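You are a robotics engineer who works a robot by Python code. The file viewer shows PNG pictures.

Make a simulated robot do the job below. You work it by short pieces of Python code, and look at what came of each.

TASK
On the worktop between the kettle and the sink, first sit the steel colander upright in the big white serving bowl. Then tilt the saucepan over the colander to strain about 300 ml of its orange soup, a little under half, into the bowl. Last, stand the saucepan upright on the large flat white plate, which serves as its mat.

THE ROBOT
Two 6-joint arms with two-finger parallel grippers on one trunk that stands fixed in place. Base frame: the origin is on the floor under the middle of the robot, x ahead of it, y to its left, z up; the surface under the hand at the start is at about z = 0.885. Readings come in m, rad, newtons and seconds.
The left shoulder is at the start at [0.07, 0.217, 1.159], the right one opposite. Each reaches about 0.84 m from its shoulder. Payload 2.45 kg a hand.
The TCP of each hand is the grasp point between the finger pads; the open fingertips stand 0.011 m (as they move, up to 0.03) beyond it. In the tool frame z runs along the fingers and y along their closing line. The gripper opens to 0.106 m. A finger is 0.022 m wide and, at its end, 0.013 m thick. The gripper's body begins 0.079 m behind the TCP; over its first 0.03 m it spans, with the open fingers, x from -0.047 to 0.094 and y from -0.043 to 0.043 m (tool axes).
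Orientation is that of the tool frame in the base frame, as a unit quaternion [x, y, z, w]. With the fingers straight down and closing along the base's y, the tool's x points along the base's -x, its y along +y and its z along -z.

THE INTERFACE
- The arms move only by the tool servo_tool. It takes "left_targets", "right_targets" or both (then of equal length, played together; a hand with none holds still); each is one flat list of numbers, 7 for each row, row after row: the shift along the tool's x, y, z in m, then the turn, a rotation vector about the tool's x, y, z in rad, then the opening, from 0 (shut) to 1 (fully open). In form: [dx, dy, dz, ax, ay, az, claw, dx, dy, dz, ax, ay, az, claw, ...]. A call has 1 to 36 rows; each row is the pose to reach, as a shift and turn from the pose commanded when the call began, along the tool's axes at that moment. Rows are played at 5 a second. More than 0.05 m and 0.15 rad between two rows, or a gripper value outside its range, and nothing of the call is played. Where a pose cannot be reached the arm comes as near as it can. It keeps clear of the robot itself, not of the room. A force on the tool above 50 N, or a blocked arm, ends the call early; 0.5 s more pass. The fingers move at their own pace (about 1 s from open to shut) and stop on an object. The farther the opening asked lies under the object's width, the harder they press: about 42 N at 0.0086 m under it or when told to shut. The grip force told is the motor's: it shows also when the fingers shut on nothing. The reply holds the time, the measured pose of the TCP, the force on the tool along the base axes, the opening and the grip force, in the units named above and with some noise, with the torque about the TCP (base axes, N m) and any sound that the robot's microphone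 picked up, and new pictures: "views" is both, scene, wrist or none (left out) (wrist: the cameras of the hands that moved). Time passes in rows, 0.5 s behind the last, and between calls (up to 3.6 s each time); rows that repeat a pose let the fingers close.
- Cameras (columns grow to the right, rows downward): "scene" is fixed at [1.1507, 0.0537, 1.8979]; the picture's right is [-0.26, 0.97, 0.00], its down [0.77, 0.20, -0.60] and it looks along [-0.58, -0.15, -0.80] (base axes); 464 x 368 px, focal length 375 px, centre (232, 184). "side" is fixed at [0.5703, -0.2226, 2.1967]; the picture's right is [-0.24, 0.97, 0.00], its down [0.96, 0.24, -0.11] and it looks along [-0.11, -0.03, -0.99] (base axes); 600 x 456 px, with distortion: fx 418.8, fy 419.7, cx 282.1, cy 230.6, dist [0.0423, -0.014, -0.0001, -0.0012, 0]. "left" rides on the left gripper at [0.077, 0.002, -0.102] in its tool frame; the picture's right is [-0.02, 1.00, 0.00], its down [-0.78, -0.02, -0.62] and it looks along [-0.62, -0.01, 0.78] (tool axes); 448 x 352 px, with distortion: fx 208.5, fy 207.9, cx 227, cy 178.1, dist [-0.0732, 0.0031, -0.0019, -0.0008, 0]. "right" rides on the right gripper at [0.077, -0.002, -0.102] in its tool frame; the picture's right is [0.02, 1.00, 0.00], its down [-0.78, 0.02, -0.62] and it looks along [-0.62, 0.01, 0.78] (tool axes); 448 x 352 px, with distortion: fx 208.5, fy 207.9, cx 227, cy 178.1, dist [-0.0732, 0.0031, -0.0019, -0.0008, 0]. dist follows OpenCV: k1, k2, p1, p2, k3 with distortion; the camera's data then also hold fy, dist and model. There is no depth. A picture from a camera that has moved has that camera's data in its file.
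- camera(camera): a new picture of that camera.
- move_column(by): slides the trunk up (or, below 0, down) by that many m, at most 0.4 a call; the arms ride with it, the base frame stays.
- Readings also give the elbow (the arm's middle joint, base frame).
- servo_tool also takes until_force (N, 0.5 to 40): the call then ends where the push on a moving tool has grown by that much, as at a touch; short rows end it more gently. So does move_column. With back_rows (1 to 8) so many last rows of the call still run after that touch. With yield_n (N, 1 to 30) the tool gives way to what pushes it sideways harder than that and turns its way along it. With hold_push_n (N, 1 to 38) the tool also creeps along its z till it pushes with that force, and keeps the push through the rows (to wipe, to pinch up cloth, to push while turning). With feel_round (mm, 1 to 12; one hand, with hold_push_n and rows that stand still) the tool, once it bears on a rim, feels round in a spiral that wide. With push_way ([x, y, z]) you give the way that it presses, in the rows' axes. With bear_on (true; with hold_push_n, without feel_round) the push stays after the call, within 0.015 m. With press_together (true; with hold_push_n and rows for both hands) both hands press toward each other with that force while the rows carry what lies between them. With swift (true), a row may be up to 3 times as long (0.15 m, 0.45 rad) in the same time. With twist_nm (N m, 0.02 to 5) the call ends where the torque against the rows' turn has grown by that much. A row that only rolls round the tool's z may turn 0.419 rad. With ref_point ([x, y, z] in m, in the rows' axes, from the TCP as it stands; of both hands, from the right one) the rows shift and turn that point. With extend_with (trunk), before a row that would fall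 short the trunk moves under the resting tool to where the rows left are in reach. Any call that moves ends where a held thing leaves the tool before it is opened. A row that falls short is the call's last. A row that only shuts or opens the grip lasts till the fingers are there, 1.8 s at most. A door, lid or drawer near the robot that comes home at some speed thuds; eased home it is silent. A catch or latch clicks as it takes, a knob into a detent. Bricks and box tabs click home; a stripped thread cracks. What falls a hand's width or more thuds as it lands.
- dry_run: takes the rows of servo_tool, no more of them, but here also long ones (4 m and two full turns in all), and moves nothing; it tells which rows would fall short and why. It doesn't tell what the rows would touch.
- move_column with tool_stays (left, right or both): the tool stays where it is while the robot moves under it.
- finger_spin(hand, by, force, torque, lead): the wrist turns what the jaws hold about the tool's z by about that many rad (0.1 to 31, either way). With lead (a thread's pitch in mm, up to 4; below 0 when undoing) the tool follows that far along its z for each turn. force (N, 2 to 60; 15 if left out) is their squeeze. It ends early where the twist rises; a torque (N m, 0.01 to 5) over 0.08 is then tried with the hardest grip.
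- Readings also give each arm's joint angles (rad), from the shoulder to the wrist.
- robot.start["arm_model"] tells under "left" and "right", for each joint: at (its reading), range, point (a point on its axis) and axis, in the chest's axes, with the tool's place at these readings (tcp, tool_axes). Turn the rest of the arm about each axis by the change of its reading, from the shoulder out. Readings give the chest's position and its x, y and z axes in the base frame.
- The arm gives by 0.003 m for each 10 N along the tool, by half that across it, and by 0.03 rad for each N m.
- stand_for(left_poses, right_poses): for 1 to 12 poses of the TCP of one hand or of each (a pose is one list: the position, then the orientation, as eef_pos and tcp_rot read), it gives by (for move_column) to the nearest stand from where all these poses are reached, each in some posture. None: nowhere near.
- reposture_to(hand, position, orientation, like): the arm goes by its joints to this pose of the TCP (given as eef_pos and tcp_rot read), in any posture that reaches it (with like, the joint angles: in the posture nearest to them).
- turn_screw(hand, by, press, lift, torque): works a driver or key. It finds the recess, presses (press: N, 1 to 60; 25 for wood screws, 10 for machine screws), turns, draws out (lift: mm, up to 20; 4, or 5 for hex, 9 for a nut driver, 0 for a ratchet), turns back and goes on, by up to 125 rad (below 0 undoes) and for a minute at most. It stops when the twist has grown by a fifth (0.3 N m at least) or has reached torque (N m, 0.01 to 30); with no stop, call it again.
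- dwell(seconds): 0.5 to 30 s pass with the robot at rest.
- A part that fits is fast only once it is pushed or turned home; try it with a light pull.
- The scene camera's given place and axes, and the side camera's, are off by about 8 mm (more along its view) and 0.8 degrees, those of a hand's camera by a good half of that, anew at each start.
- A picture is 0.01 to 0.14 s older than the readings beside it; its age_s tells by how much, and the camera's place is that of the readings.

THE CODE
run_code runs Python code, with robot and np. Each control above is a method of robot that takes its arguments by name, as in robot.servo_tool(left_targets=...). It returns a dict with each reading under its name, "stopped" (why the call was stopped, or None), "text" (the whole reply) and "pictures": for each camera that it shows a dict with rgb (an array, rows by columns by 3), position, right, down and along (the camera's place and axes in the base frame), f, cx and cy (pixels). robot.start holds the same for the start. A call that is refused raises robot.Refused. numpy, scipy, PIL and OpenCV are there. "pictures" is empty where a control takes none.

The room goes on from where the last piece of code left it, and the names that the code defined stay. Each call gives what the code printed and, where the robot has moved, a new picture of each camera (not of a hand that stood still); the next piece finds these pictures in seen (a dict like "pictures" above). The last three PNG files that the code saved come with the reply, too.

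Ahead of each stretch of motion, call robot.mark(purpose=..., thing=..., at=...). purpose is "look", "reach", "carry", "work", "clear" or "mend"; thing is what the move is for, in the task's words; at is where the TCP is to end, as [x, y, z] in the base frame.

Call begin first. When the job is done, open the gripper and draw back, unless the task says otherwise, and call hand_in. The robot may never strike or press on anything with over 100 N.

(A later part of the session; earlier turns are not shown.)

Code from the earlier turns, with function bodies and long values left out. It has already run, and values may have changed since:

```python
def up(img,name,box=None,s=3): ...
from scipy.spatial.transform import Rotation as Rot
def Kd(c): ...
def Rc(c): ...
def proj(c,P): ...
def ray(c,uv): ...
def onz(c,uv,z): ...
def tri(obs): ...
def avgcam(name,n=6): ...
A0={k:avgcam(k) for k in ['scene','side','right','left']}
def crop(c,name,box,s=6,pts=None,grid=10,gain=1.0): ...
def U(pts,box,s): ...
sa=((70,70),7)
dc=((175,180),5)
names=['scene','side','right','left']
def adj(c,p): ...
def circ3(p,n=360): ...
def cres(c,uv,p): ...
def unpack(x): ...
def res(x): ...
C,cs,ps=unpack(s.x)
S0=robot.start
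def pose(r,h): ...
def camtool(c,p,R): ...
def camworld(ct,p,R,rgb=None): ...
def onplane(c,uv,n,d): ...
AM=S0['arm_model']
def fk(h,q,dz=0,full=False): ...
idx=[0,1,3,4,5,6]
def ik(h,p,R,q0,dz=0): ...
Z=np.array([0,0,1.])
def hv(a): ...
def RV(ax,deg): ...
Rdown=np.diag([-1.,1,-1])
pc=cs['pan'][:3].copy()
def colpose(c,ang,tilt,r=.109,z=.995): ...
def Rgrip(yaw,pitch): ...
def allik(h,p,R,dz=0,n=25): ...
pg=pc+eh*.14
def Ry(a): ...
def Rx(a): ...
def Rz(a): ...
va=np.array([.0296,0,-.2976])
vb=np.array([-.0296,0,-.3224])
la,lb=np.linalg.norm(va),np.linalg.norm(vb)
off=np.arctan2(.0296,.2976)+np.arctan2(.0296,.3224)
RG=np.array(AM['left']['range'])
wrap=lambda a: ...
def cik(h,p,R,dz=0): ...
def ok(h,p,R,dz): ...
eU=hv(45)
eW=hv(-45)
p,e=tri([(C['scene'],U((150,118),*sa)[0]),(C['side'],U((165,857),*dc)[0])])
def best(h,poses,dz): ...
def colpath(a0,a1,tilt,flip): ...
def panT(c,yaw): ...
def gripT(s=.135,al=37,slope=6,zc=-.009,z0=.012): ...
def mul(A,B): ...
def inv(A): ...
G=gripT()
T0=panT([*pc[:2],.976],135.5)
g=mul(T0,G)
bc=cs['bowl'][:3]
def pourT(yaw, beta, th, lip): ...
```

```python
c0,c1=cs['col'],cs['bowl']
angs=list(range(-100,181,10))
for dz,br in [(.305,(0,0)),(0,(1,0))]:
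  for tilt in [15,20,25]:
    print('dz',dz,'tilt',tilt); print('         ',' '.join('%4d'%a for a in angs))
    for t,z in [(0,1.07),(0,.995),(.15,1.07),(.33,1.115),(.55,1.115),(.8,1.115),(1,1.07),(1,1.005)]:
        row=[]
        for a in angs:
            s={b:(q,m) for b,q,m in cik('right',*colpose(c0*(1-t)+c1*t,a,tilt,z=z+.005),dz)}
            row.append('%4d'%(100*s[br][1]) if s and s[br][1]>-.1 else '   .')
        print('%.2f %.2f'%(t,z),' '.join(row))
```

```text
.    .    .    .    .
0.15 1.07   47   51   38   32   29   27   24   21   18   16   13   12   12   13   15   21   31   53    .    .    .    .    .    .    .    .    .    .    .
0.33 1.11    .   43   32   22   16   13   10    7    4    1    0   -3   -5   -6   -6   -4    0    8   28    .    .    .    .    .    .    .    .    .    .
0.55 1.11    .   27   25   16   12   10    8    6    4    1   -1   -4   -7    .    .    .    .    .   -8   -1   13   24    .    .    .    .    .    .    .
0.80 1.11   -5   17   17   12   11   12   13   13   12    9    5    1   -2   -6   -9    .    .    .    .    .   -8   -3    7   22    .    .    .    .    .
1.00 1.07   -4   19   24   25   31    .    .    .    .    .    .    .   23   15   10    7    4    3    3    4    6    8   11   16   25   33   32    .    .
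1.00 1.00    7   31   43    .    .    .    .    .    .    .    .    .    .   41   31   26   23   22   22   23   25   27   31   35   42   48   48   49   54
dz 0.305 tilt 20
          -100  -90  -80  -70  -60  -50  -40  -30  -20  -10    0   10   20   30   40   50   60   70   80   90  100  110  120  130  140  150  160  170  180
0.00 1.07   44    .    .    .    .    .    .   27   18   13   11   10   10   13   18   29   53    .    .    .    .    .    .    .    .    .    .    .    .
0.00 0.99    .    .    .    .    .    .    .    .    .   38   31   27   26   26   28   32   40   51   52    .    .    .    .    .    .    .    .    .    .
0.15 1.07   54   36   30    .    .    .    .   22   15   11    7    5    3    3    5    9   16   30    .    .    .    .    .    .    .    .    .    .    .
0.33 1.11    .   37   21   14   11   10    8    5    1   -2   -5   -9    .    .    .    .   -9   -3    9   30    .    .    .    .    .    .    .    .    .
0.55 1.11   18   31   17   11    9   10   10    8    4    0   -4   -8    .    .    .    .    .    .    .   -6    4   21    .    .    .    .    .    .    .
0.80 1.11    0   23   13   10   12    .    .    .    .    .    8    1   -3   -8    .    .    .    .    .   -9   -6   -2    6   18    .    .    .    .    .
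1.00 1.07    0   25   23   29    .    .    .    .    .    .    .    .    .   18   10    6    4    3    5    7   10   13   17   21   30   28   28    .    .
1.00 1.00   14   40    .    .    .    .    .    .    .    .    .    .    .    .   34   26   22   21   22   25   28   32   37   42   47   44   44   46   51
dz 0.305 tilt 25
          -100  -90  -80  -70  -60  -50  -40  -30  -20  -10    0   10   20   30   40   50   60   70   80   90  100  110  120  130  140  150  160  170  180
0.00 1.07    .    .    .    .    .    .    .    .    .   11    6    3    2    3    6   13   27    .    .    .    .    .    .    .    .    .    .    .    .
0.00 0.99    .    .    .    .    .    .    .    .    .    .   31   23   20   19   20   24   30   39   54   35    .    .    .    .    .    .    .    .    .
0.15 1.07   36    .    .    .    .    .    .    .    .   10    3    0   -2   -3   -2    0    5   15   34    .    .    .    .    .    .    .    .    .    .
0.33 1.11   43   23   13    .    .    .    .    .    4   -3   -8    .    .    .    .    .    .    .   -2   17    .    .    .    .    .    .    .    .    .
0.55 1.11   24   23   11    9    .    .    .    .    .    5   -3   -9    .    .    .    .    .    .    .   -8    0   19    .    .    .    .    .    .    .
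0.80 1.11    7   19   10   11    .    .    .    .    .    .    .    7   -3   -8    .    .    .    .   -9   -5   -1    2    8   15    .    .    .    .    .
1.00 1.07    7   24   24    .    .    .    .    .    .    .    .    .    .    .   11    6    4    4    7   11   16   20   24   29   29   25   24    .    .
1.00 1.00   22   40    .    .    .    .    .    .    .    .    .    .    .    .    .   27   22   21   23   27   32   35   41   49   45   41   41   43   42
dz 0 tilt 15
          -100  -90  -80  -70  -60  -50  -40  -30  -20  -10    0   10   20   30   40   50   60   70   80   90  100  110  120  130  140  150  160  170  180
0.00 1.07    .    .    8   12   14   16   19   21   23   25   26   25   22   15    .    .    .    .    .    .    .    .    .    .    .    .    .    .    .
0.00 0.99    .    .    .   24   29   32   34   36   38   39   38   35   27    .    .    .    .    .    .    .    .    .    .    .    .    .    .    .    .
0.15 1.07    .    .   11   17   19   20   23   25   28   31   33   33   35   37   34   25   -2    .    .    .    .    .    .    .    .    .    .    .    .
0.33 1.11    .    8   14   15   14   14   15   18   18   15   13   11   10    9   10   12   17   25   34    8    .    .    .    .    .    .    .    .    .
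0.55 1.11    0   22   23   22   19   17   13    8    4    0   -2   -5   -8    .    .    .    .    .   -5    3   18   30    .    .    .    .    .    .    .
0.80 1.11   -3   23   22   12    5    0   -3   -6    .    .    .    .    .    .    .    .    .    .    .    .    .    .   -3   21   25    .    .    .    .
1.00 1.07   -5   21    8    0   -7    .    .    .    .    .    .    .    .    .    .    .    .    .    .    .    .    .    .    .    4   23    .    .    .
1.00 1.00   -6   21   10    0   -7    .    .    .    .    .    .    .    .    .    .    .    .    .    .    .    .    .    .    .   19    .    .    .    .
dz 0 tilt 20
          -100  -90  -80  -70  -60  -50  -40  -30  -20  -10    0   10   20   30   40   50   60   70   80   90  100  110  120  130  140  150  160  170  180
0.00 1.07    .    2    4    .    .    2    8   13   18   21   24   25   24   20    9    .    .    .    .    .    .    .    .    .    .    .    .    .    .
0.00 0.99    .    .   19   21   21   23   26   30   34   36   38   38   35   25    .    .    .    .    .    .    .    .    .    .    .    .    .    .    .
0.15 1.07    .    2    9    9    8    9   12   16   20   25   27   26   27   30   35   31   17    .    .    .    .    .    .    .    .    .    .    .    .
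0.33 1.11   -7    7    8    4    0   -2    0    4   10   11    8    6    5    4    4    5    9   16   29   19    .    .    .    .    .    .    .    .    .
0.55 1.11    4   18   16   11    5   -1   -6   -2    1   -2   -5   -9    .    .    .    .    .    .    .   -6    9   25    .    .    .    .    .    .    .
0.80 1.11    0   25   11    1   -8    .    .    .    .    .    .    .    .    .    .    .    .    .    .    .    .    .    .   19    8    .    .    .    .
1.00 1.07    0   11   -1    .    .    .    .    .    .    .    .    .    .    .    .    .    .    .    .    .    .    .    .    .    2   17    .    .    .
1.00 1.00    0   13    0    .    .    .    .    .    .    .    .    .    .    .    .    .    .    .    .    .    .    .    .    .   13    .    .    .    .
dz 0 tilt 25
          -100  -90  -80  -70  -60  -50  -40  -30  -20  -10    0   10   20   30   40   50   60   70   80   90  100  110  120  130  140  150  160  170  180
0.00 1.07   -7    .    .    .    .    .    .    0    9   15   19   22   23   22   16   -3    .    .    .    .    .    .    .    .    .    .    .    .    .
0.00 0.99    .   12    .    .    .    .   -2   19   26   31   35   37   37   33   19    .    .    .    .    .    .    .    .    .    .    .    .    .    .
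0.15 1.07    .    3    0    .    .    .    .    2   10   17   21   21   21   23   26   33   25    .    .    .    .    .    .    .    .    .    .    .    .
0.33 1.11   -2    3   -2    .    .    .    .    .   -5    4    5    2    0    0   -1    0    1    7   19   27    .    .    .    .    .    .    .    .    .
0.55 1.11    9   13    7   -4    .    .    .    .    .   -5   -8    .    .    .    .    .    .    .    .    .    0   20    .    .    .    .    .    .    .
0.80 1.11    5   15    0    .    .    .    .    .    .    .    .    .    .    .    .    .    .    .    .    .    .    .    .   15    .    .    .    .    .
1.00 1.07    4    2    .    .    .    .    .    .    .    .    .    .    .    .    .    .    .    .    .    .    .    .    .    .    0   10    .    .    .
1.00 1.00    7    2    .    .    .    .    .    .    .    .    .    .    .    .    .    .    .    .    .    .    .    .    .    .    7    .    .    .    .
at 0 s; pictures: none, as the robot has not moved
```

```python
def qof(p,R,dz,br): 
    s={b:(q,m) for b,q,m in cik('right',p,R,dz)}
    return s.get(br,(None,-9))
def jpath(q0,q1,dz,n=9):
    p0=fk('right',q0,dz)[0];p1=fk('right',q1,dz)[0]; d=(p1-p0)/np.linalg.norm(p1-p0)
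    for t in np.linspace(0,1,n):
        q=np.array(q0)*(1-t)+np.array(q1)*t; P=fk('right',q,dz,True); p,R=fk('right',q,dz); cam=p+R@[.09,0,-.1]
        e=p-p0; print('%.2f'%t,'tcp',p.round(3),'z',R[:,2].round(2),'dev %.2f'%np.linalg.norm(e-d*(e@d)),'wrist',P[5].round(2),'w %.2f %.2f'%(P[5]@eW,p@eW),'cam',cam.round(2),'elb',P[3].round(2))
for a in [55,60,65]:
    pG,RG_=colpose(c0,a,20,r=.113,z=1.002)
    for b in [0,.04,.07]: print(a,b,qof(pG-b*RG_[:,2],RG_,.3,(0,0)))
pG,RG_=colpose(c0,55,20,r=.113,z=1.002)
pP,RP=colpose(c0,55,15,r=.125,z=1.08)
qP=qof(pP,RP,.3,(0,0))[0]; print(qP)
jpath(S0['right_joint angles'],qP,.3)
```

```text
55 0 (array([-0.198 ,  0.8783,  0.    ,  1.6758,  0.5973, -1.6652,  0.6972]), np.float64(0.34193040603058256))
55 0.04 (array([-0.1845,  0.9493,  0.    ,  1.7669,  0.6773, -1.745 ,  0.7569]), np.float64(0.2621641375985162))
55 0.07 (array([-0.1606,  0.997 ,  0.    ,  1.8243,  0.7364, -1.8045,  0.7972]), np.float64(0.2026336981439827))
60 0 (array([-0.2688,  0.9192,  0.    ,  1.739 ,  0.6158, -1.6233,  0.6745]), np.float64(0.38379065243659527))
60 0.04 (array([-0.2652,  1.0106,  0.    ,  1.8347,  0.7121, -1.69  ,  0.7481]), np.float64(0.3171598669943305))
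60 0.07 (array([-0.2501,  1.0781,  0.    ,  1.8959,  0.788 , -1.7355,  0.8007]), np.float64(0.2716377386087838))
65 0 (array([-0.345 ,  0.9715,  0.    ,  1.7988,  0.6382, -1.5705,  0.6583]), np.float64(0.43660566215228713))
65 0.04 (array([-0.357 ,  1.0947,  0.    ,  1.8992,  0.756 , -1.6146,  0.7522]), np.float64(0.3924811379699449))
65 0.07 (array([-0.3594,  1.2007,  0.    ,  1.9643,  0.8582, -1.6304,  0.8259]), np.float64(0.3767382844751117))
[-0.3816  1.3856  0.      1.858   1.1228 -1.4664  0.9415]
0.00 tcp [ 0.298 -0.461  1.564] z [ 0.  0. -1.] dev 0.00 wrist [ 0.3  -0.46  1.78] w 0.54 0.54 cam [ 0.21 -0.46  1.66] elb [ 0.01 -0.46  1.63]
0.12 tcp [ 0.334 -0.479  1.51 ] z [-0.04 -0.04 -1.  ] dev 0.03 wrist [ 0.34 -0.47  1.73] w 0.58 0.57 cam [ 0.25 -0.47  1.61] elb [ 0.04 -0.47  1.61]
0.25 tcp [ 0.361 -0.493  1.451] z [-0.08 -0.08 -0.99] dev 0.06 wrist [ 0.38 -0.48  1.67] w 0.60 0.60 cam [ 0.28 -0.47  1.56] elb [ 0.07 -0.49  1.59]
0.38 tcp [ 0.38  -0.503  1.389] z [-0.11 -0.11 -0.99] dev 0.07 wrist [ 0.4  -0.48  1.6 ] w 0.62 0.62 cam [ 0.3  -0.47  1.49] elb [ 0.08 -0.5   1.56]
0.50 tcp [ 0.39  -0.51   1.324] z [-0.13 -0.14 -0.98] dev 0.08 wrist [ 0.42 -0.48  1.54] w 0.63 0.64 cam [ 0.32 -0.46  1.43] elb [ 0.1  -0.51  1.53]
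0.62 tcp [ 0.391 -0.512  1.26 ] z [-0.14 -0.17 -0.97] dev 0.07 wrist [ 0.42 -0.47  1.47] w 0.63 0.64 cam [ 0.32 -0.46  1.36] elb [ 0.1  -0.51  1.49]
0.75 tcp [ 0.383 -0.51   1.196] z [-0.15 -0.19 -0.97] dev 0.06 wrist [ 0.42 -0.47  1.41] w 0.63 0.63 cam [ 0.32 -0.45  1.3 ] elb [ 0.1  -0.51  1.46]
0.88 tcp [ 0.367 -0.504  1.136] z [-0.15 -0.2  -0.97] dev 0.03 wrist [ 0.4  -0.46  1.35] w 0.61 0.62 cam [ 0.31 -0.44  1.23] elb [ 0.09 -0.51  1.43]
1.00 tcp [ 0.344 -0.494  1.08 ] z [-0.15 -0.21 -0.97] dev 0.00 wrist [ 0.38 -0.45  1.29] w 0.58 0.59 cam [ 0.28 -0.42  1.18] elb [ 0.08 -0.51  1.4 ]
at 0 s; pictures: none, as the robot has not moved
```

```python
crop(C['side'],'a.png',(0,10,150,180),6,gain=1.5)
pb=onplane(C['side'],U([(232,400),(117,329),(28,175)],(0,0),2.5),eW,.724); print(pb,pb@eU)
for z in [1.52,1.55,pb[:,2].mean()]:
    e=onz(C['side'],U([(300,383),(168,283),(230,266),(72,122)],(0,0),2.5),z); print(z,e@eU,e@eW)
```

```text
[[ 0.4606 -0.5633  1.5286]
 [ 0.4618 -0.5621  1.6649]
 [ 0.394  -0.6299  1.6655]] [-0.0727 -0.0709 -0.1667]
1.52 [-0.0644 -0.1676 -0.1575 -0.2972] [0.6826 0.724  0.6835 0.7253]
1.55 [-0.0508 -0.1494 -0.1398 -0.2733] [0.6773 0.7169 0.6783 0.7182]
1.619632268334719 [-0.0191 -0.1071 -0.0986 -0.2178] [0.6652 0.7006 0.666  0.7018]
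at 0 s; pictures: a.png
```

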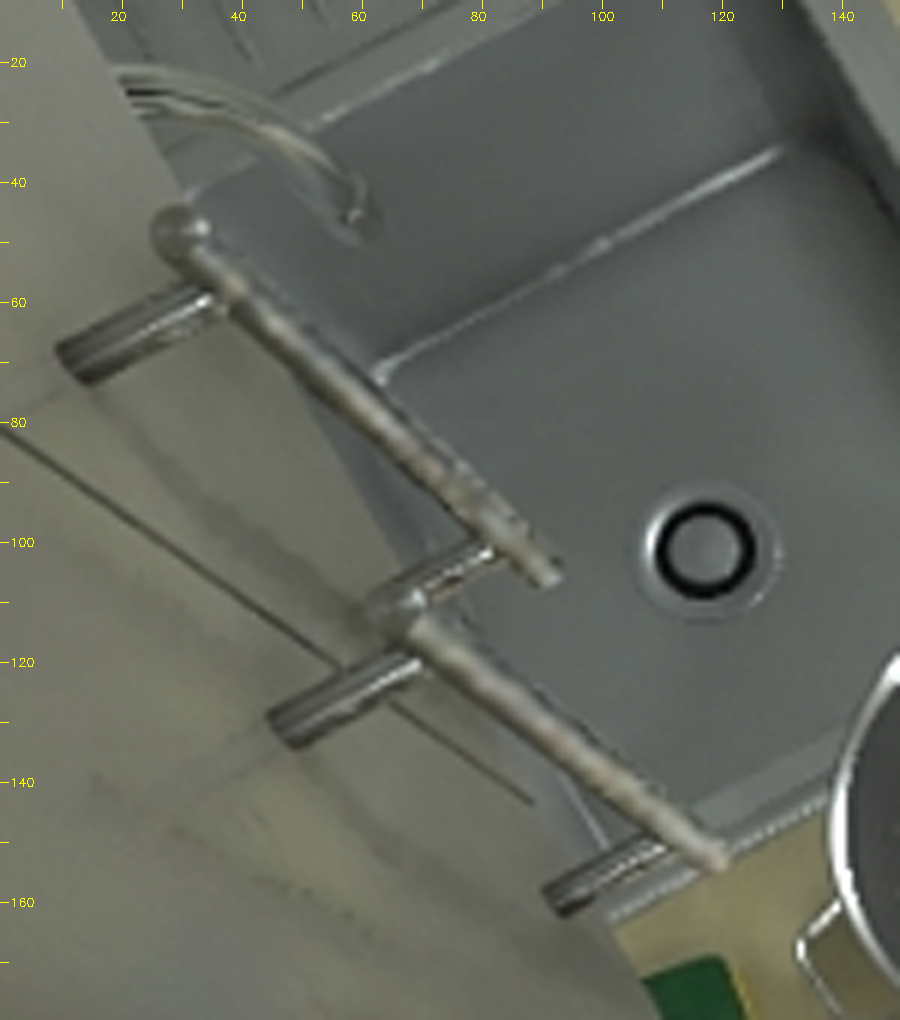

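```python
def spheres(q,dz,op=1.):
    P=fk('right',q,dz,True); p,R=fk('right',q,dz); S=[]
    for t in np.linspace(0,1,6): S.append((P[3]*(1-t)+P[5]*t,.052))
    S+=[(p+R@[0,0,-.16],.045),(p+R@[0,0,-.11],.055),(p+R@[.08,0,-.105],.025)]
    for s in [1,-1]: S+=[(p+R@[0,s*(.015+.058*op),-.06],.018),(p+R@[0,s*(.008+.058*op),0.005],.015)]
    return S
def cupclear(q,dz):
    m=9
    for c,r in spheres(q,dz):
        u,w,z=c@eU,c@eW,c[2]
        m=min(m,np.hypot(max(0,.724-w),max(0,1.49-z))-r)
        for ub in [-.072,-.167]: m=min(m,np.linalg.norm([u-ub,w-.684,max(0,1.5-z,z-1.69)])-r-.007)
    return m
qs=np.array(S0['right_joint angles'])
print('ride',min(cupclear(qs,d) for d in np.linspace(0,.3,13)))
for a in [55,60,65,70,75]:
  for tilt,z in [(20,1.06),(20,1.09),(20,1.12),(24,1.08)]:
    pP,RP=colpose(c0,a,tilt,r=.113+(z-1.002)*np.tan(np.radians(tilt)),z=z); qP,m=qof(pP,RP,.3,(0,0))
    if qP is not None: print(a,tilt,z,qP.round(2),round(m,2),'clear %.3f'%min(cupclear(qs*(1-t)+qP*t,.3) for t in np.linspace(0,1,30)))
```

```text
ride 0.07051483387514723
55 20 1.06 [-0.17  0.98  0.    1.81  0.72 -1.79  0.79] 0.22 clear -0.014
55 20 1.09 [-0.13  1.03  0.    1.86  0.78 -1.85  0.82] 0.15 clear -0.005
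55 20 1.12 [-0.08  1.05  0.    1.91  0.83 -1.93  0.85] 0.08 clear 0.003
55 24 1.08 [-0.07  0.87  0.    1.83  0.56 -1.97  0.73] 0.04 clear -0.011
60 20 1.06 [-0.26  1.06  0.    1.88  0.77 -1.72  0.79] 0.28 clear -0.004
60 20 1.09 [-0.23  1.13  0.    1.94  0.85 -1.77  0.84] 0.24 clear 0.003
60 20 1.12 [-0.18  1.18  0.    1.99  0.92 -1.83  0.88] 0.18 clear 0.010
60 24 1.08 [-0.15  0.93  0.    1.91  0.61 -1.92  0.73] 0.09 clear -0.001
65 20 1.06 [-0.36  1.17  0.    1.95  0.83 -1.63  0.81] 0.38 clear 0.002
65 20 1.09 [-0.36  1.29  0.    2.01  0.95 -1.63  0.88] 0.38 clear 0.009
65 20 1.12 [-0.36  1.45  0.    2.06  1.09 -1.6   0.97] 0.41 clear 0.017
65 24 1.08 [-0.24  1.01  0.    1.99  0.66 -1.85  0.74] 0.16 clear 0.006
70 20 1.06 [-0.51  1.37  0.    2.01  0.93 -1.46  0.87] 0.5 clear 0.007
70 24 1.08 [-0.36  1.15  0.    2.06  0.75 -1.74  0.79] 0.26 clear 0.011
75 24 1.08 [-0.55  1.45  0.    2.13  0.9  -1.5   0.93] 0.39 clear 0.016
at 0 s; pictures: none, as the robot has not moved
```

```python
L=[]
for x in np.arange(.33,.42,.01):
  for y in [-.50,-.48,-.46,-.44]:
    for z in [1.10,1.13,1.16]:
      for tilt in [5,10,15,20]:
        R=colpose(c0,60,tilt)[1]; p=np.array([x,y,z])
        ss=[qof(p,R,d,(1,0)) for d in np.linspace(0,.3,7)]
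        m=min(s[1] for s in ss)
        if m>0.05:
            sg=min(s[0][1] for s in ss)-np.pi/2
            if sg>.3: L.append((round(float(np.linalg.norm(p-colpose(c0,60,20,r=.135,z=1.07)[0])+.002*(20-tilt)),3),p.round(2).tolist(),tilt,round(float(m),2),round(float(sg),2)))
L.sort()
for l in L[:12]: print(l)
```

```text
(0.05, [0.38, -0.48, 1.1], 20, 0.33, 0.32)
(0.054, [0.38, -0.46, 1.1], 20, 0.28, 0.43)
(0.058, [0.37, -0.44, 1.1], 20, 0.26, 0.43)
(0.059, [0.39, -0.48, 1.1], 20, 0.29, 0.45)
(0.062, [0.39, -0.5, 1.1], 20, 0.3, 0.37)
(0.062, [0.39, -0.46, 1.1], 20, 0.23, 0.54)
(0.064, [0.38, -0.44, 1.1], 20, 0.21, 0.55)
(0.067, [0.4, -0.48, 1.1], 20, 0.24, 0.55)
(0.07, [0.39, -0.44, 1.1], 20, 0.16, 0.64)
(0.07, [0.4, -0.5, 1.1], 20, 0.27, 0.48)
(0.07, [0.4, -0.46, 1.1], 20, 0.18, 0.62)
(0.072, [0.38, -0.48, 1.13], 20, 0.3, 0.33)
at 0 s; pictures: none, as the robot has not moved
```

```python
from scipy.interpolate import PchipInterpolator
CMD={'right':(np.array(S0['right_eef_pos']),Rdown.copy())}; OP=[1.0]; LAST=[S0]
def path(keys,n,start=None,ease=True):
    # keys: (p,R,opening); smooth path from the commanded pose through the keys in n rows
    p0,R0=start or CMD['right']
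    K=np.array([np.r_[p0,0,0,0,OP[0]]]+[np.r_[p,Rot.from_matrix(R@R0.T).as_rotvec(),o] for p,R,o in keys])
    d=np.diff(K,axis=0); s=np.r_[0,np.cumsum(np.linalg.norm(d[:,:3],axis=1)+.15*np.linalg.norm(d[:,3:6],axis=1)+1e-5)]
    f=PchipInterpolator(s/s[-1],K); t=np.arange(1,n+1)/n
    if ease: t=(1-np.cos(np.pi*t))/2
    return [(k[:3],Rot.from_rotvec(k[3:6]).as_matrix()@R0,float(np.clip(k[6],0,1))) for k in f(t)]
def rows(P):
    p0,R0=CMD['right']
    return [float(v) for p,R,o in P for v in np.r_[R0.T@(p-p0),Rot.from_matrix(R0.T@R).as_rotvec(),o]]
def show(r):
    print('\n'.join(l for l in r['text'].split('\n') if not l.startswith('left_') and not l.startswith('chest axes')))
def go(P,quiet=False,**kw):
    r=robot.servo_tool(right_targets=rows(P),**kw); LAST[0]=r
    CMD['right']=pose(r,'right') if r['stopped'] else (P[-1][0].copy(),P[-1][1].copy()); OP[0]=P[-1][2]
    if not quiet: show(r)
    return r
def dry(P): print(robot.dry_run(right_targets=rows(P))['text'])
def check(P,dz,br,step=1):
    for p,R,o in P[::step]:
        q,m=qof(p,R,dz,br)
        print(p.round(3),None if q is None else q[idx].round(2),round(m,2),None if q is None else round(cupclear(q,dz),3))
W1=(np.array([.385,-.47,1.12]),colpose(c0,60,20)[1],.6)
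P=path([(np.array([.345,-.455,1.19]),colpose(c0,75,7)[1],.8),W1],10)
check(P,0,(1,0)); dry(P)
pP,RP=colpose(c0,60,20,r=.134,z=1.06)
jpath(qof(*W1[:2],.3,(1,0))[0],qof(pP,RP,.3,(0,0))[0],.3)
print(cupclear(qof(*W1[:2],.3,(1,0))[0],.3))
```

```text
[ 0.302 -0.461  1.259] [ 0.49  2.19  1.66  2.22 -2.    0.09] 0.0 0.093
[ 0.309 -0.459  1.249] [ 0.48  2.17  1.69  2.2  -1.98  0.15] 0.03 0.091
[ 0.319 -0.457  1.232] [ 0.46  2.15  1.73  2.16 -1.95  0.24] 0.06 0.091
[ 0.332 -0.455  1.211] [ 0.41  2.13  1.77  2.12 -1.9   0.34] 0.11 0.095
[ 0.346 -0.455  1.189] [ 0.35  2.13  1.81  2.07 -1.84  0.44] 0.16 0.104
[ 0.359 -0.457  1.167] [ 0.26  2.16  1.83  2.04 -1.78  0.54] 0.23 0.117
[ 0.37  -0.461  1.148] [ 0.16  2.21  1.83  2.03 -1.72  0.61] 0.29 0.132
[ 0.378 -0.465  1.133] [ 0.07  2.26  1.82  2.02 -1.67  0.66] 0.31 0.146
[ 0.383 -0.469  1.123] [ 0.01  2.29  1.81  2.02 -1.64  0.7 ] 0.28 0.155
[ 0.385 -0.47   1.12 ] [-0.01  2.3   1.8   2.02 -1.63  0.71] 0.27 0.159
every row is in reach
0.00 tcp [ 0.385 -0.47   1.12 ] z [-0.17 -0.3  -0.94] dev 0.00 wrist [ 0.42 -0.41  1.32] w 0.59 0.60 cam [ 0.32 -0.4   1.21] elb [ 0.22 -0.45  1.57]
0.12 tcp [ 0.373 -0.489  1.121] z [-0.17 -0.3  -0.94] dev 0.02 wrist [ 0.41 -0.42  1.32] w 0.59 0.61 cam [ 0.31 -0.41  1.21] elb [ 0.19 -0.48  1.55]
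0.25 tcp [ 0.363 -0.504  1.117] z [-0.17 -0.31 -0.94] dev 0.04 wrist [ 0.4  -0.44  1.32] w 0.59 0.61 cam [ 0.3  -0.43  1.21] elb [ 0.16 -0.5   1.53]
0.38 tcp [ 0.353 -0.513  1.111] z [-0.17 -0.31 -0.94] dev 0.04 wrist [ 0.39 -0.45  1.31] w 0.59 0.61 cam [ 0.29 -0.44  1.2 ] elb [ 0.13 -0.51  1.5 ]
0.50 tcp [ 0.345 -0.517  1.102] z [-0.16 -0.31 -0.94] dev 0.05 wrist [ 0.38 -0.45  1.31] w 0.59 0.61 cam [ 0.28 -0.44  1.2 ] elb [ 0.11 -0.51  1.46]
0.62 tcp [ 0.34  -0.516  1.092] z [-0.16 -0.31 -0.94] dev 0.04 wrist [ 0.38 -0.45  1.29] w 0.58 0.61 cam [ 0.28 -0.44  1.18] elb [ 0.09 -0.51  1.43]
0.75 tcp [ 0.337 -0.51   1.081] z [-0.16 -0.31 -0.94] dev 0.03 wrist [ 0.37 -0.44  1.28] w 0.58 0.60 cam [ 0.27 -0.44  1.17] elb [ 0.07 -0.51  1.39]
0.88 tcp [ 0.337 -0.498  1.07 ] z [-0.17 -0.31 -0.94] dev 0.02 wrist [ 0.37 -0.43  1.27] w 0.57 0.59 cam [ 0.27 -0.42  1.16] elb [ 0.06 -0.5   1.35]
1.00 tcp [ 0.339 -0.48   1.06 ] z [-0.17 -0.3  -0.94] dev 0.00 wrist [ 0.38 -0.42  1.26] w 0.56 0.58 cam [ 0.28 -0.41  1.15] elb [ 0.06 -0.48  1.31]
0.10422045250386824
at 0 s; pictures: scene, side
```

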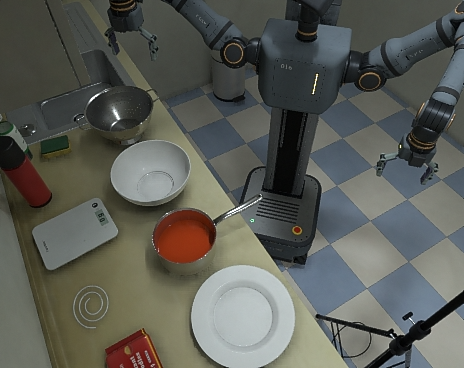

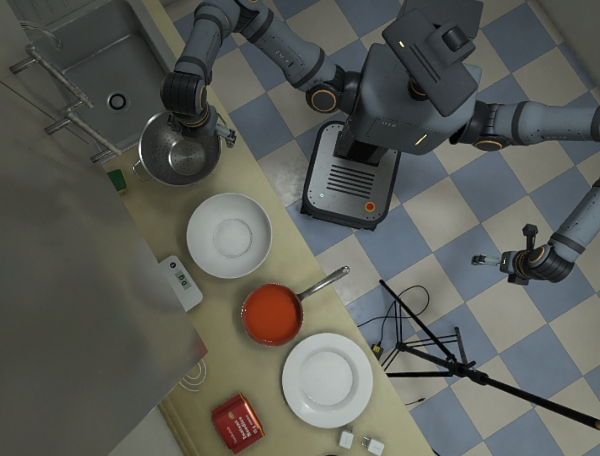

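```python
def PL(T): return [float(v) for v in np.r_[T[0],Rot.from_matrix(T[1]).as_quat()]]
def sf(Ts): return robot.stand_for(right_poses=[PL(T) for T in Ts])['text']
colP=[colpose(c0*(1-t)+c1*t,a,20,z=z) for t,z,a in [(0,1.0,60),(.15,1.075,68),(.33,1.12,87),(.55,1.12,107),(.8,1.12,128),(1,1.075,140),(1,1.01,140)]]
print('col',sf(colP))
print('grasp',sf([g,(g[0]-.07*g[1][:,2],g[1]),(g[0]+.05*Z,g[1])]))
for yaw,beta in [(145,90),(145,105),(150,105)]:
    print('pour',yaw,beta,sf([mul(pourT(yaw,beta,th,[bc[0],bc[1],z]),G) for th,z in [(0,1.13),(15,1.12),(35,1.10),(52,1.08)]]))
for yaw in [165,175]: print('plate',sf([mul(panT([*cs['plate'][:2],z],yaw),G) for z in [.985,1.03]]))
```

```text
col by: 0.3
grasp by: -0.6
pour 145 90 by: 0.2
pour 145 105 by: 0.3
pour 150 105 by: 0.3
plate by: -0.5
plate by: -0.3
at 0 s; pictures: scene, side
```

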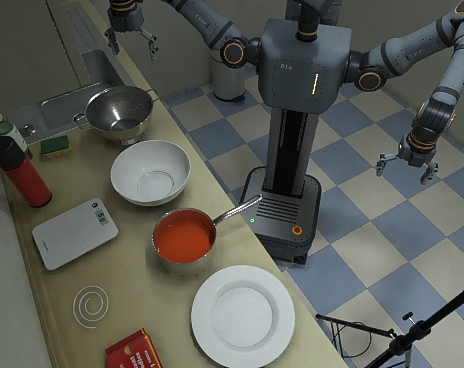

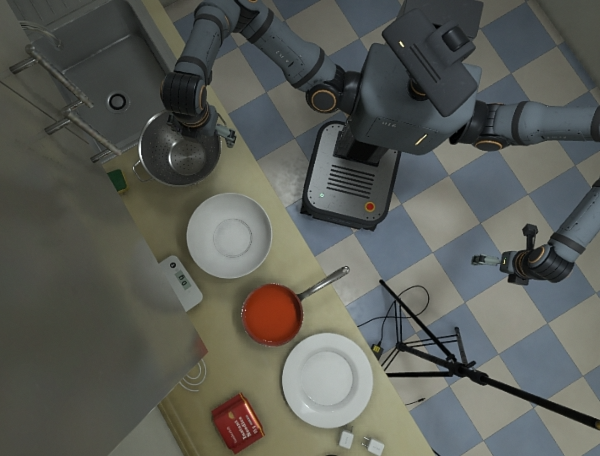

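```python
import time
def sh(T,dz): return (T[0]-dz*Z,T[1])
t=time.time()
for nm,T in [('g',g),('pre',(g[0]-.07*g[1][:,2],g[1])),('up',(g[0]+.05*Z,g[1]))]:
    print(nm,sf([sh(T,.3)]),time.time()-t)
for q1 in [-.3,0,.3,.6]:
    out=[]
    for q2 in [-.38,-.3,-.25,-.2,-.15,-.1,-.05,0]:
        out.append((q2,sf([fk('right',[q1,q2,0,1.05,.3,.5,-2])])))
    print(q1,out,time.time()-t)
```

```text
g by: None 0.1060938835144043
pre by: None 0.20214390754699707
up by: None 0.3056168556213379
-0.3 [(-0.38, 'by: None'), (-0.3, 'by: None'), (-0.25, 'by: None'), (-0.2, 'by: None'), (-0.15, 'by: 0.0'), (-0.1, 'by: -0.1'), (-0.05, 'by: -0.1'), (0, 'by: -0.1')] 1.0060222148895264
0 [(-0.38, 'by: None'), (-0.3, 'by: None'), (-0.25, 'by: None'), (-0.2, 'by: None'), (-0.15, 'by: 0.0'), (-0.1, 'by: -0.1'), (-0.05, 'by: -0.1'), (0, 'by: -0.1')] 1.701852798461914
0.3 [(-0.38, 'by: None'), (-0.3, 'by: -0.6'), (-0.25, 'by: -0.6'), (-0.2, 'by: -0.5'), (-0.15, 'by: -0.5'), (-0.1, 'by: -0.2'), (-0.05, 'by: -0.2'), (0, 'by: -0.2')] 2.3845882415771484
0.6 [(-0.38, 'by: -0.4'), (-0.3, 'by: -0.3'), (-0.25, 'by: -0.2'), (-0.2, 'by: -0.2'), (-0.15, 'by: -0.2'), (-0.1, 'by: -0.2'), (-0.05, 'by: -0.2'), (0, 'by: -0.2')] 3.131974935531616
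at 0 s; pictures: scene, side
```

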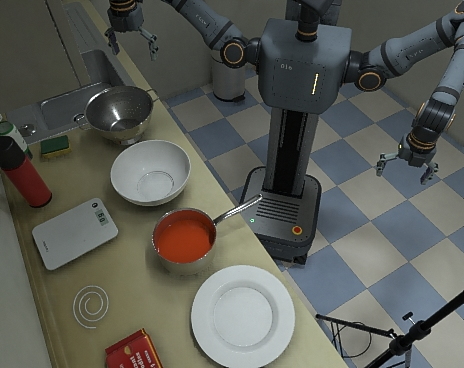

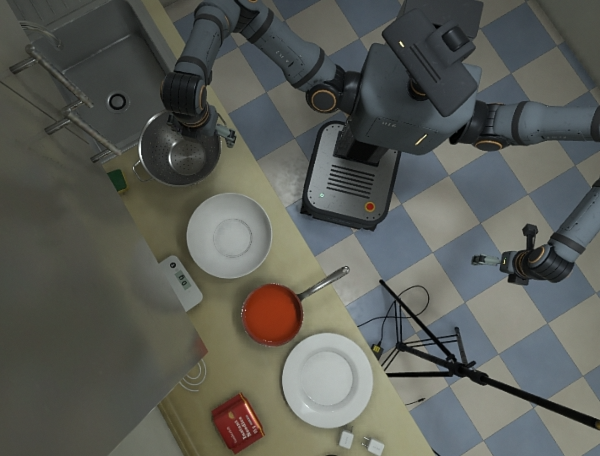

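```python
def dr(T): return robot.dry_run(right_targets=rows([(T[0],T[1],1.)]))
r=dr(sh(g,.3)); print(r.keys(), r['text'])
for q1 in [0,.4]:
    for q2 in [-.3,-.22,-.18,-.15,-.05]:
        print(q1,q2,dr(fk('right',[q1,q2,0,1.05,.3,.5,-2]))['text'])
```

```text
dict_keys(['stopped', 'text', 'right hand would fall short', 'pictures']) right hand would fall short: row 1 (row 1: joint 5 at its end (1 is at the shoulder); short by 0.615 m and 1.623 rad; no clear posture reaches the last pose from here; it does with the tool turned by [0.017, -0.017, 0.262] rad about the base axes; with extend_with the robot looks for a place from which the rows are in reach)
0 -0.3 right hand would fall short: row 1 (row 1: joint 5 at its end (1 is at the shoulder); short by 0.593 m and 1.518 rad; no clear posture reaches the last pose from here; it does with the tool turned by [0.07, 0.314, 0.419] rad about the base axes; with extend_with the robot looks for a place from which the rows are in reach)
0 -0.22 right hand would fall short: row 1 (row 1: joint 5 at its end (1 is at the shoulder); short by 0.607 m and 1.623 rad; no clear posture reaches the last pose from here; it does with the tool turned by [0.035, 0.175, 0.192] rad about the base axes; with extend_with the robot looks for a place from which the rows are in reach)
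0 -0.18 right hand would fall short: row 1 (row 1: joint 5 at its end (1 is at the shoulder); short by 0.602 m and 1.658 rad; the last pose is in reach with the trunk moved by 0.05 m; with extend_with the robot looks for a place from which the rows are in reach)
0 -0.15 right hand would fall short: row 1 (row 1: joint 5 at its end (1 is at the shoulder); short by 0.609 m and 1.693 rad; another posture of the arm reaches the last pose; with extend_with the robot looks for a place from which the rows are in reach)
0 -0.05 right hand would fall short: row 1 (row 1: joint 5 at its end (1 is at the shoulder); short by 0.603 m and 1.763 rad; another posture of the arm reaches the last pose; with extend_with the robot looks for a place from which the rows are in reach)
0.4 -0.3 right hand would fall short: row 1 (row 1: joint 2 at its end (1 is at the shoulder); short by 0.461 m and 1.501 rad; the last pose is in reach with the trunk moved by -0.55 m; with extend_with the robot looks for a place from which the rows are in reach)
0.4 -0.22 right hand would fall short: row 1 (row 1: joint 2 at its end (1 is at the shoulder); short by 0.438 m and 1.501 rad; the last pose is in reach with the trunk moved by 0.05 m; with extend_with the robot looks for a place from which the rows are in reach)
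0.4 -0.18 right hand would fall short: row 1 (row 1: joint 2 at its end (1 is at the shoulder); short by 0.425 m and 1.466 rad; another posture of the arm reaches the last pose; with extend_with the robot looks for a place from which the rows are in reach)
0.4 -0.15 right hand would fall short: row 1 (row 1: joint 2 at its end (1 is at the shoulder); short by 0.417 m and 1.466 rad; another posture of the arm reaches the last pose; with extend_with the robot looks for a place from which the rows are in reach)
0.4 -0.05 right hand would fall short: row 1 (row 1: joint 2 at its end (1 is at the shoulder); short by 0.381 m and 1.414 rad; another posture of the arm reaches the last pose; with extend_with the robot looks for a place from which the rows are in reach)
at 0 s; pictures: scene, side
```

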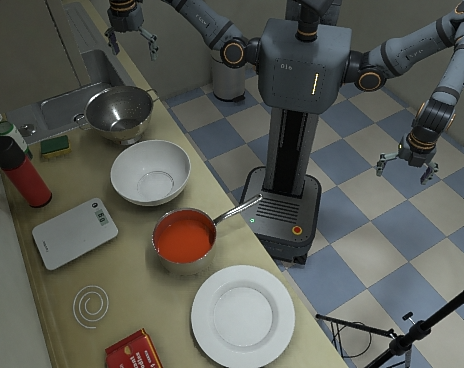

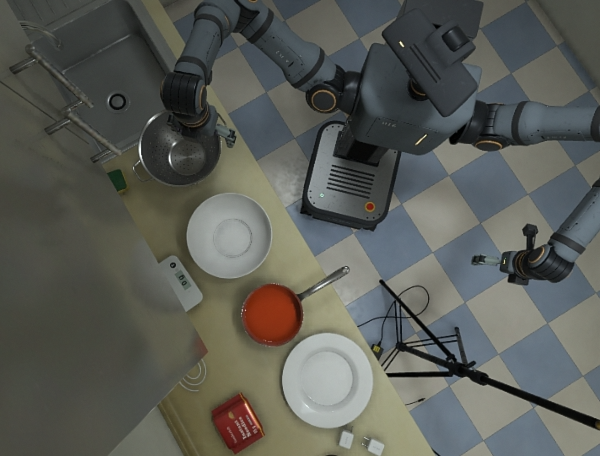

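```python
def q2lim(q): return -0.16-0.1*max(0,min(q[0],.5))
def q_ok(T,dz,br=(0,1)):
    q,m=qof(*T,dz,br)
    if q is None: return None,-9
    return q,min(m,q[1]-q2lim(q))
for s_ in [.12,.13]:
  for al in [45,47,49,51]:
    G=gripT(s=s_,al=al,z0=.012); g=mul(T0,G)
    print(s_,al,*[(q_ok(T,.305)[0][idx].round(2),round(q_ok(T,.305)[1],3)) for T in [g,(g[0]-.06*g[1][:,2]+[0,-.008,0],g[1])]])
G=gripT(s=.127,al=48)
aa=np.linspace(0,2*np.pi,72,endpoint=False)
PANP=np.vstack([np.c_[r*np.cos(aa),r*np.sin(aa),np.full(72,z)] for r,z in [(.09,0),(.085,-.02),(.085,-.04),(.085,-.06),(.084,-.08),(.078,-.092),(.06,-.092),(.04,-.092),(.02,-.092)]])
HANDP=np.array([[x,y,z] for x in [-.047,0,.047] for y in [-.043,.043] for z in [-.079,-.12,-.17,-.24]]+[[x,y,z] for x in [.06,.098] for y in [-.025,.025] for z in [-.085,-.125]]+[[x,y,z] for x in [-.012,.012] for y in [-.04,.04] for z in [-.04,.0]])
def bowlclear(P,zr=1.022,r0=.113,r1=.127):
    r=np.linalg.norm(P[:,:2]-bc[:2],axis=1); z=P[:,2]
    rin=r0*np.sqrt(np.clip(1-(np.clip(zr-z,0,1)/.125)**2,0,1))
    dr_=np.maximum(0,np.maximum(r-r1,rin-r))
    return np.hypot(dr_,np.maximum(0,z-zr)).min()
def tp(T,P): return P@T[1].T+T[0]
for dz in [.305,.25,.2]:
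  for beta in [90,105,120,135,150]:
    for yaw in range(100,190,10):
      for br in [(0,0),(0,1)]:
        Ts=[pourT(yaw,beta,th,[bc[0],bc[1],z]+hv(yaw)*.015) for th,z in [(15,1.125),(35,1.10),(52,1.085)]]
        qq=[q_ok(mul(T,G),dz,br) for T in Ts]
        if min(q[1] for q in qq)>0:
            print(dz,beta,yaw,br,'m %.2f'%min(q[1] for q in qq),'pan %.3f hand %.3f'%(min(bowlclear(tp(T,PANP)) for T in Ts),min(bowlclear(tp(mul(T,G),HANDP)) for T in Ts)),*[q[0][idx].round(2) for q in qq])
for dz in [.305,.27,.24,.2]:
  for yaw in range(150,200,10):
    qq=[q_ok(mul(panT([*cs['plate'][:2],z],yaw),G),dz) for z in [.985,1.04]]
    print('plate',dz,yaw,*[(None if q is None else q[idx].round(2),round(m,2)) for q,m in qq])
```

```text
0.12 45 (array([ 0.01, -0.17,  1.02,  0.01,  0.46, -1.67]), np.float64(-0.009)) (array([-0.21, -0.18,  1.26, -0.08,  0.44, -1.6 ]), np.float64(-0.016))
0.12 47 (array([ 0.01, -0.15,  1.03, -0.08,  0.46, -1.58]), np.float64(0.007)) (array([-0.21, -0.15,  1.27, -0.16,  0.44, -1.51]), np.float64(0.008))
0.12 49 (array([ 0.01, -0.14,  1.03, -0.16,  0.46, -1.49]), np.float64(0.024)) (array([-0.21, -0.13,  1.27, -0.23,  0.44, -1.42]), np.float64(0.032))
0.12 51 (array([ 0.01, -0.12,  1.03, -0.24,  0.46, -1.4 ]), np.float64(0.04)) (array([-0.2 , -0.1 ,  1.26, -0.3 ,  0.45, -1.33]), np.float64(0.056))
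0.13 45 (array([-0.01, -0.19,  1.05,  0.  ,  0.46, -1.68]), np.float64(-0.026)) (array([-0.23, -0.19,  1.27, -0.09,  0.45, -1.6 ]), np.float64(-0.035))
0.13 47 (array([-0.01, -0.17,  1.05, -0.08,  0.46, -1.59]), np.float64(-0.01)) (array([-0.23, -0.17,  1.28, -0.17,  0.44, -1.51]), np.float64(-0.011))
0.13 49 (array([-0.01, -0.15,  1.05, -0.16,  0.46, -1.5 ]), np.float64(0.006)) (array([-0.23, -0.15,  1.28, -0.24,  0.45, -1.42]), np.float64(0.013))
0.13 51 (array([-0.01, -0.14,  1.05, -0.24,  0.46, -1.42]), np.float64(0.023)) (array([-0.22, -0.12,  1.28, -0.31,  0.45, -1.34]), np.float64(0.037))
0.305 105 130 (0, 1) m 0.10 pan 0.021 hand 0.052 [-0.69 -0.06  2.09 -0.04  0.25 -1.28] [-0.66 -0.05  1.99  0.09  0.51 -1.1 ] [-0.64 -0.04  1.92  0.19  0.71 -0.93]
0.305 105 140 (0, 1) m 0.20 pan 0.021 hand 0.052 [-0.79  0.26  2.12  0.17  0.33 -1.26] [-0.76  0.22  2.02  0.18  0.58 -0.99] [-0.73  0.2   1.95  0.26  0.76 -0.8 ]
0.305 105 150 (0, 0) m 0.05 pan 0.021 hand 0.052 [-0.9   0.62  2.1  -2.7  -0.51  1.84] [-0.85  0.52  2.   -2.81 -0.72  2.21] [-0.81  0.47  1.93 -2.78 -0.88  2.44]
0.305 105 150 (0, 1) m 0.08 pan 0.021 hand 0.052 [-0.9   0.62  2.1   0.44  0.51 -1.3 ] [-0.85  0.52  2.    0.33  0.72 -0.93] [-0.81  0.47  1.93  0.36  0.88 -0.7 ]
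0.305 105 160 (0, 0) m 0.13 pan 0.021 hand 0.052 [-1.02  0.99  2.04 -2.52 -0.76  1.85] [-0.92  0.8   1.94 -2.71 -0.9   2.29] [-0.87  0.72  1.87 -2.71 -1.03  2.55]
0.305 120 130 (0, 1) m 0.02 pan 0.021 hand 0.094 [-0.78 -0.14  2.19 -0.4   0.19 -0.94] [-0.8  -0.04  2.2   0.06  0.29 -1.  ] [-0.82  0.09  2.21  0.44  0.41 -1.  ]
0.305 120 140 (0, 0) m 0.02 pan 0.021 hand 0.094 [-0.9   0.29  2.23 -2.84 -0.27  1.79] [-0.91  0.4   2.22 -2.6  -0.43  1.95] [-0.94  0.55  2.21 -2.36 -0.62  2.09]
0.305 120 140 (0, 1) m 0.21 pan 0.021 hand 0.094 [-0.9   0.29  2.23  0.3   0.27 -1.36] [-0.91  0.4   2.22  0.54  0.43 -1.19] [-0.94  0.55  2.21  0.78  0.62 -1.05]
0.305 120 150 (0, 0) m 0.03 pan 0.021 hand 0.094 [-1.04  0.79  2.2  -2.37 -0.55  1.6 ] [-1.07  0.91  2.18 -2.27 -0.74  1.89] [-1.12  1.08  2.16 -2.1  -0.97  2.11]
0.25 90 130 (0, 1) m 0.11 pan 0.023 hand 0.010 [-0.65  0.02  2.18  0.31  0.18 -1.61] [-0.59 -0.02  1.98  0.15  0.56 -1.24] [-0.51 -0.05  1.83  0.18  0.85 -1.08]
0.25 90 140 (0, 1) m 0.08 pan 0.023 hand 0.010 [-0.76  0.39  2.21  0.6   0.3  -1.64] [-0.68  0.23  2.02  0.22  0.62 -1.11] [-0.61  0.13  1.87  0.2   0.88 -0.92]
0.25 105 130 (0, 1) m 0.07 pan 0.021 hand 0.052 [-0.73 -0.09  2.28 -0.35  0.1  -0.99] [-0.71 -0.07  2.19  0.07  0.36 -1.1 ] [-0.7  -0.06  2.13  0.21  0.56 -0.96]
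0.25 105 140 (0, 0) m 0.17 pan 0.021 hand 0.052 [-0.85  0.4   2.31 -2.36 -0.25  1.35] [-0.83  0.33  2.22 -2.69 -0.47  1.93] [-0.81  0.29  2.16 -2.69 -0.66  2.18]
0.25 105 140 (0, 1) m 0.20 pan 0.021 hand 0.052 [-0.85  0.4   2.31  0.78  0.25 -1.79] [-0.83  0.33  2.22  0.45  0.47 -1.21] [-0.81  0.29  2.16  0.45  0.66 -0.96]
0.25 105 150 (0, 0) m 0.10 pan 0.021 hand 0.052 [-1.06  1.07  2.29 -1.96 -0.71  1.3 ] [-0.97  0.8   2.2  -2.35 -0.74  1.87] [-0.93  0.69  2.14 -2.44 -0.87  2.19]
0.25 105 150 (0, 1) m 0.09 pan 0.021 hand 0.052 [-1.06  1.07  2.29  1.18  0.71 -1.84] [-0.97  0.8   2.2   0.79  0.74 -1.27] [-0.93  0.69  2.14  0.7   0.87 -0.95]
0.25 120 140 (0, 0) m 0.08 pan 0.021 hand 0.094 [-0.97  0.49  2.42 -1.99 -0.28  1.04] [-1.    0.69  2.41 -1.97 -0.54  1.44] [-1.08  1.    2.4  -1.8  -0.9   1.71]
0.25 120 140 (0, 1) m 0.06 pan 0.021 hand 0.094 [-0.97  0.49  2.42  1.15  0.28 -2.1 ] [-1.    0.69  2.41  1.18  0.54 -1.7 ] [-1.08  1.    2.4   1.34  0.9  -1.43]
0.2 90 130 (0, 1) m 0.09 pan 0.023 hand 0.010 [-0.66  0.03  2.34  1.29  0.06 -2.59] [-0.62 -0.02  2.16  0.18  0.42 -1.28] [-0.56 -0.07  2.01  0.18  0.71 -1.1 ]
0.2 90 140 (0, 0) m 0.02 pan 0.023 hand 0.010 [-0.81  0.61  2.37 -1.82 -0.36  0.91] [-0.73  0.32  2.19 -2.69 -0.52  1.85] [-0.66  0.18  2.06 -2.84 -0.76  2.14]
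0.2 90 140 (0, 1) m 0.14 pan 0.023 hand 0.010 [-0.81  0.61  2.37  1.32  0.36 -2.24] [-0.73  0.32  2.19  0.45  0.52 -1.29] [-0.66  0.18  2.06  0.3   0.76 -1.  ]
0.2 105 130 (0, 1) m 0.02 pan 0.021 hand 0.052 [-0.74 -0.14  2.43 -2.23  0.09  0.85] [-0.74 -0.1   2.35 -0.01  0.22 -1.03] [-0.73 -0.08  2.3   0.21  0.42 -0.99]
0.2 105 140 (0, 0) m 0.04 pan 0.021 hand 0.052 [-0.9   0.68  2.47 -1.61 -0.42  0.74] [-0.88  0.52  2.39 -2.2  -0.47  1.52] [-0.87  0.44  2.33 -2.37 -0.62  1.92]
0.2 105 140 (0, 1) m 0.04 pan 0.021 hand 0.052 [-0.9   0.68  2.47  1.53  0.42 -2.4 ] [-0.88  0.52  2.39  0.95  0.47 -1.62] [-0.87  0.44  2.33  0.77  0.62 -1.22]
plate 0.305 150 (None, -9) (None, -9)
plate 0.305 160 (None, -9) (array([ 0.66, -0.24,  0.29, -0.64,  0.57, -1.16]), np.float64(-0.03))
plate 0.305 170 (None, -9) (None, -9)
plate 0.305 180 (None, -9) (None, -9)
plate 0.305 190 (None, -9) (None, -9)
plate 0.27 150 (None, -9) (array([ 0.52, -0.35,  0.58, -0.33,  0.34, -1.5 ]), np.float64(-0.14))
plate 0.27 160 (None, -9) (array([ 0.45, -0.26,  0.74, -1.08,  0.39, -0.73]), np.float64(-0.06))
plate 0.27 170 (None, -9) (array([ 0.49, -0.16,  0.73, -1.31,  0.59, -0.45]), np.float64(0.05))
plate 0.27 180 (None, -9) (array([ 0.63, -0.06,  0.52, -1.31,  0.83, -0.44]), np.float64(0.13))
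plate 0.27 190 (None, -9) (None, -9)
plate 0.24 150 (None, -9) (array([ 0.43, -0.38,  0.82, -0.6 ,  0.21, -1.26]), np.float64(-0.18))
plate 0.24 160 (array([ 0.55, -0.24,  0.5 , -0.79,  0.48, -1.01]), np.float64(-0.03)) (array([ 0.39, -0.28,  0.93, -1.41,  0.35, -0.39]), np.float64(-0.09))
plate 0.24 170 (array([ 0.59, -0.15,  0.47, -1.09,  0.65, -0.7 ]), np.float64(0.06)) (array([ 0.43, -0.17,  0.92, -1.52,  0.57, -0.21]), np.float64(0.03))
plate 0.24 180 (None, -9) (array([ 0.53, -0.07,  0.78, -1.48,  0.8 , -0.22]), np.float64(0.14))
plate 0.24 190 (None, -9) (array([ 0.85,  0.01,  0.23, -1.35,  1.06, -0.45]), np.float64(-0.1))
plate 0.2 150 (array([ 0.47, -0.37,  0.72, -0.44,  0.27, -1.4 ]), np.float64(-0.16)) (array([ 0.37, -0.42,  1.02, -1.41,  0.12, -0.49]), np.float64(-0.22))
plate 0.2 160 (array([ 0.42, -0.27,  0.85, -1.25,  0.37, -0.56]), np.float64(-0.07)) (array([ 0.35, -0.32,  1.12, -1.84,  0.35,  0.02]), np.float64(-0.12))
plate 0.2 170 (array([ 0.45, -0.17,  0.83, -1.42,  0.58, -0.33]), np.float64(0.04)) (array([ 0.38, -0.19,  1.11, -1.77,  0.58,  0.05]), np.float64(0.01))
plate 0.2 180 (array([ 0.57, -0.07,  0.67, -1.4 ,  0.81, -0.32]), np.float64(0.14)) (array([ 0.48, -0.08,  0.99, -1.64,  0.8 ,  0.  ]), np.float64(0.13))
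plate 0.2 190 (None, -9) (array([ 0.65,  0.01,  0.72, -1.52,  1.02, -0.11]), np.float64(-0.06))
at 0 s; pictures: none, as the robot has not moved
```

```python
pG,RG_=colpose(c0,60,20,r=.113,z=1.002)
robot.mark(purpose='reach',thing='steel colander',at=pG.tolist())
P=path([(np.array([.345,-.455,1.19]),colpose(c0,75,7)[1],.8),W1],10)
r=go(P)
r=robot.move_column(by=.3,tool_stays='right'); show(r); LAST[0]=r
```

```text
t: 3.1
right_eef_pos: [0.3847, -0.4682, 1.1198]
right_tcp_rot: [0.255, 0.951, -0.168, -0.043]
right_ft_force: [0.0, -0.2, 0.3]
right_torque: [0.0, 0.0, 0.01]
right_width: 0.0644
right_grip_force: 0.0
right_joint angles: [0.007, 2.292, 0.0, 1.813, 2.011, -1.644, 0.717]
right_elbow: [0.0963, -0.4388, 1.3576]
right joints allow a turn about the tool's z of: [2.269, -3.665]
trunk travel left (down, up): [-0.632, 0.308]
chest position: [0.0023, -0.001, 1.1589]
t: 8.1
right_eef_pos: [0.3852, -0.4685, 1.12]
right_tcp_rot: [0.255, 0.951, -0.168, -0.044]
right_ft_force: [-0.1, 0.0, -0.8]
right_torque: [-0.03, -0.02, -0.01]
right_width: 0.0644
right_grip_force: 0.0
right_joint angles: [-0.744, 2.206, 0.0, 1.866, 1.665, -0.976, 1.082]
right_elbow: [0.2094, -0.4549, 1.5677]
trunk travel left (down, up): [-0.932, 0.008]
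chest position: [0.0034, 0.0004, 1.4582]
at 8 s; pictures: scene, right, left, side
```

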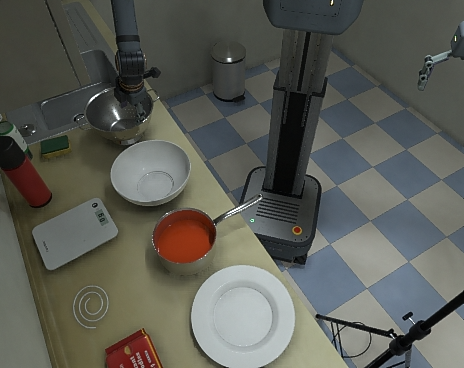

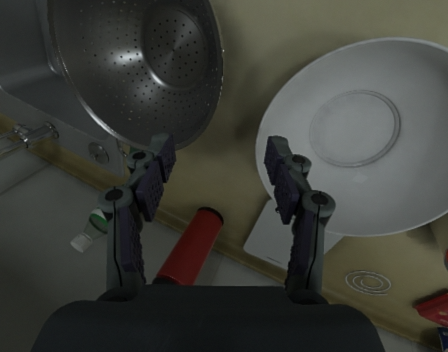

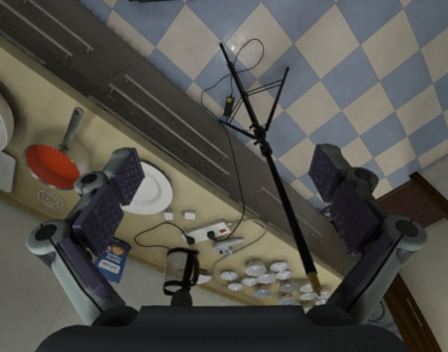

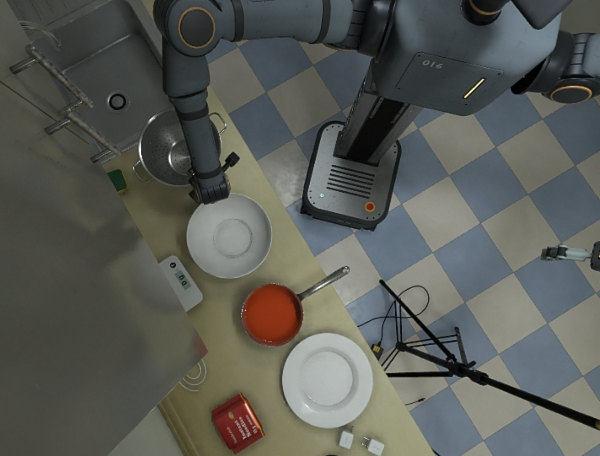

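```python
DEL={}
def setdel(C):
    for n in names: DEL[n]=(Rc(A0[n])@(C[n]['position']-A0[n]['position']), Rc(C[n])@np.linalg.inv(Rc(A0[n])))
setdel(C)
def fix(c,n,D=None):
    c=dict(c); t,M=(D or DEL)[n]; R=Rc(c)
    c['position']=c['position']+R.T@t; R2=M@R; c['right'],c['down'],c['along']=R2; return c
A1={k:avgcam(k,4) for k in ['right','left','side']}
c=fix(A1['right'],'right')
crop(c,'a.png',(0,0,448,260),3,gain=1.6,grid=20,pts=[proj(c,circ3(cs[k],90)) for k in ['col','colb','bowl','bowlb']])
c=fix(A1['left'],'left')
crop(c,'b.png',(0,90,190,230),6,gain=1.4,pts=[proj(c,circ3(cs[k],40)) for k in ['pan','soup','plate','plateb','bowl']]+[proj(c,ps['hole'])])
```

```text
at 8 s; pictures: a.png, b.png
```

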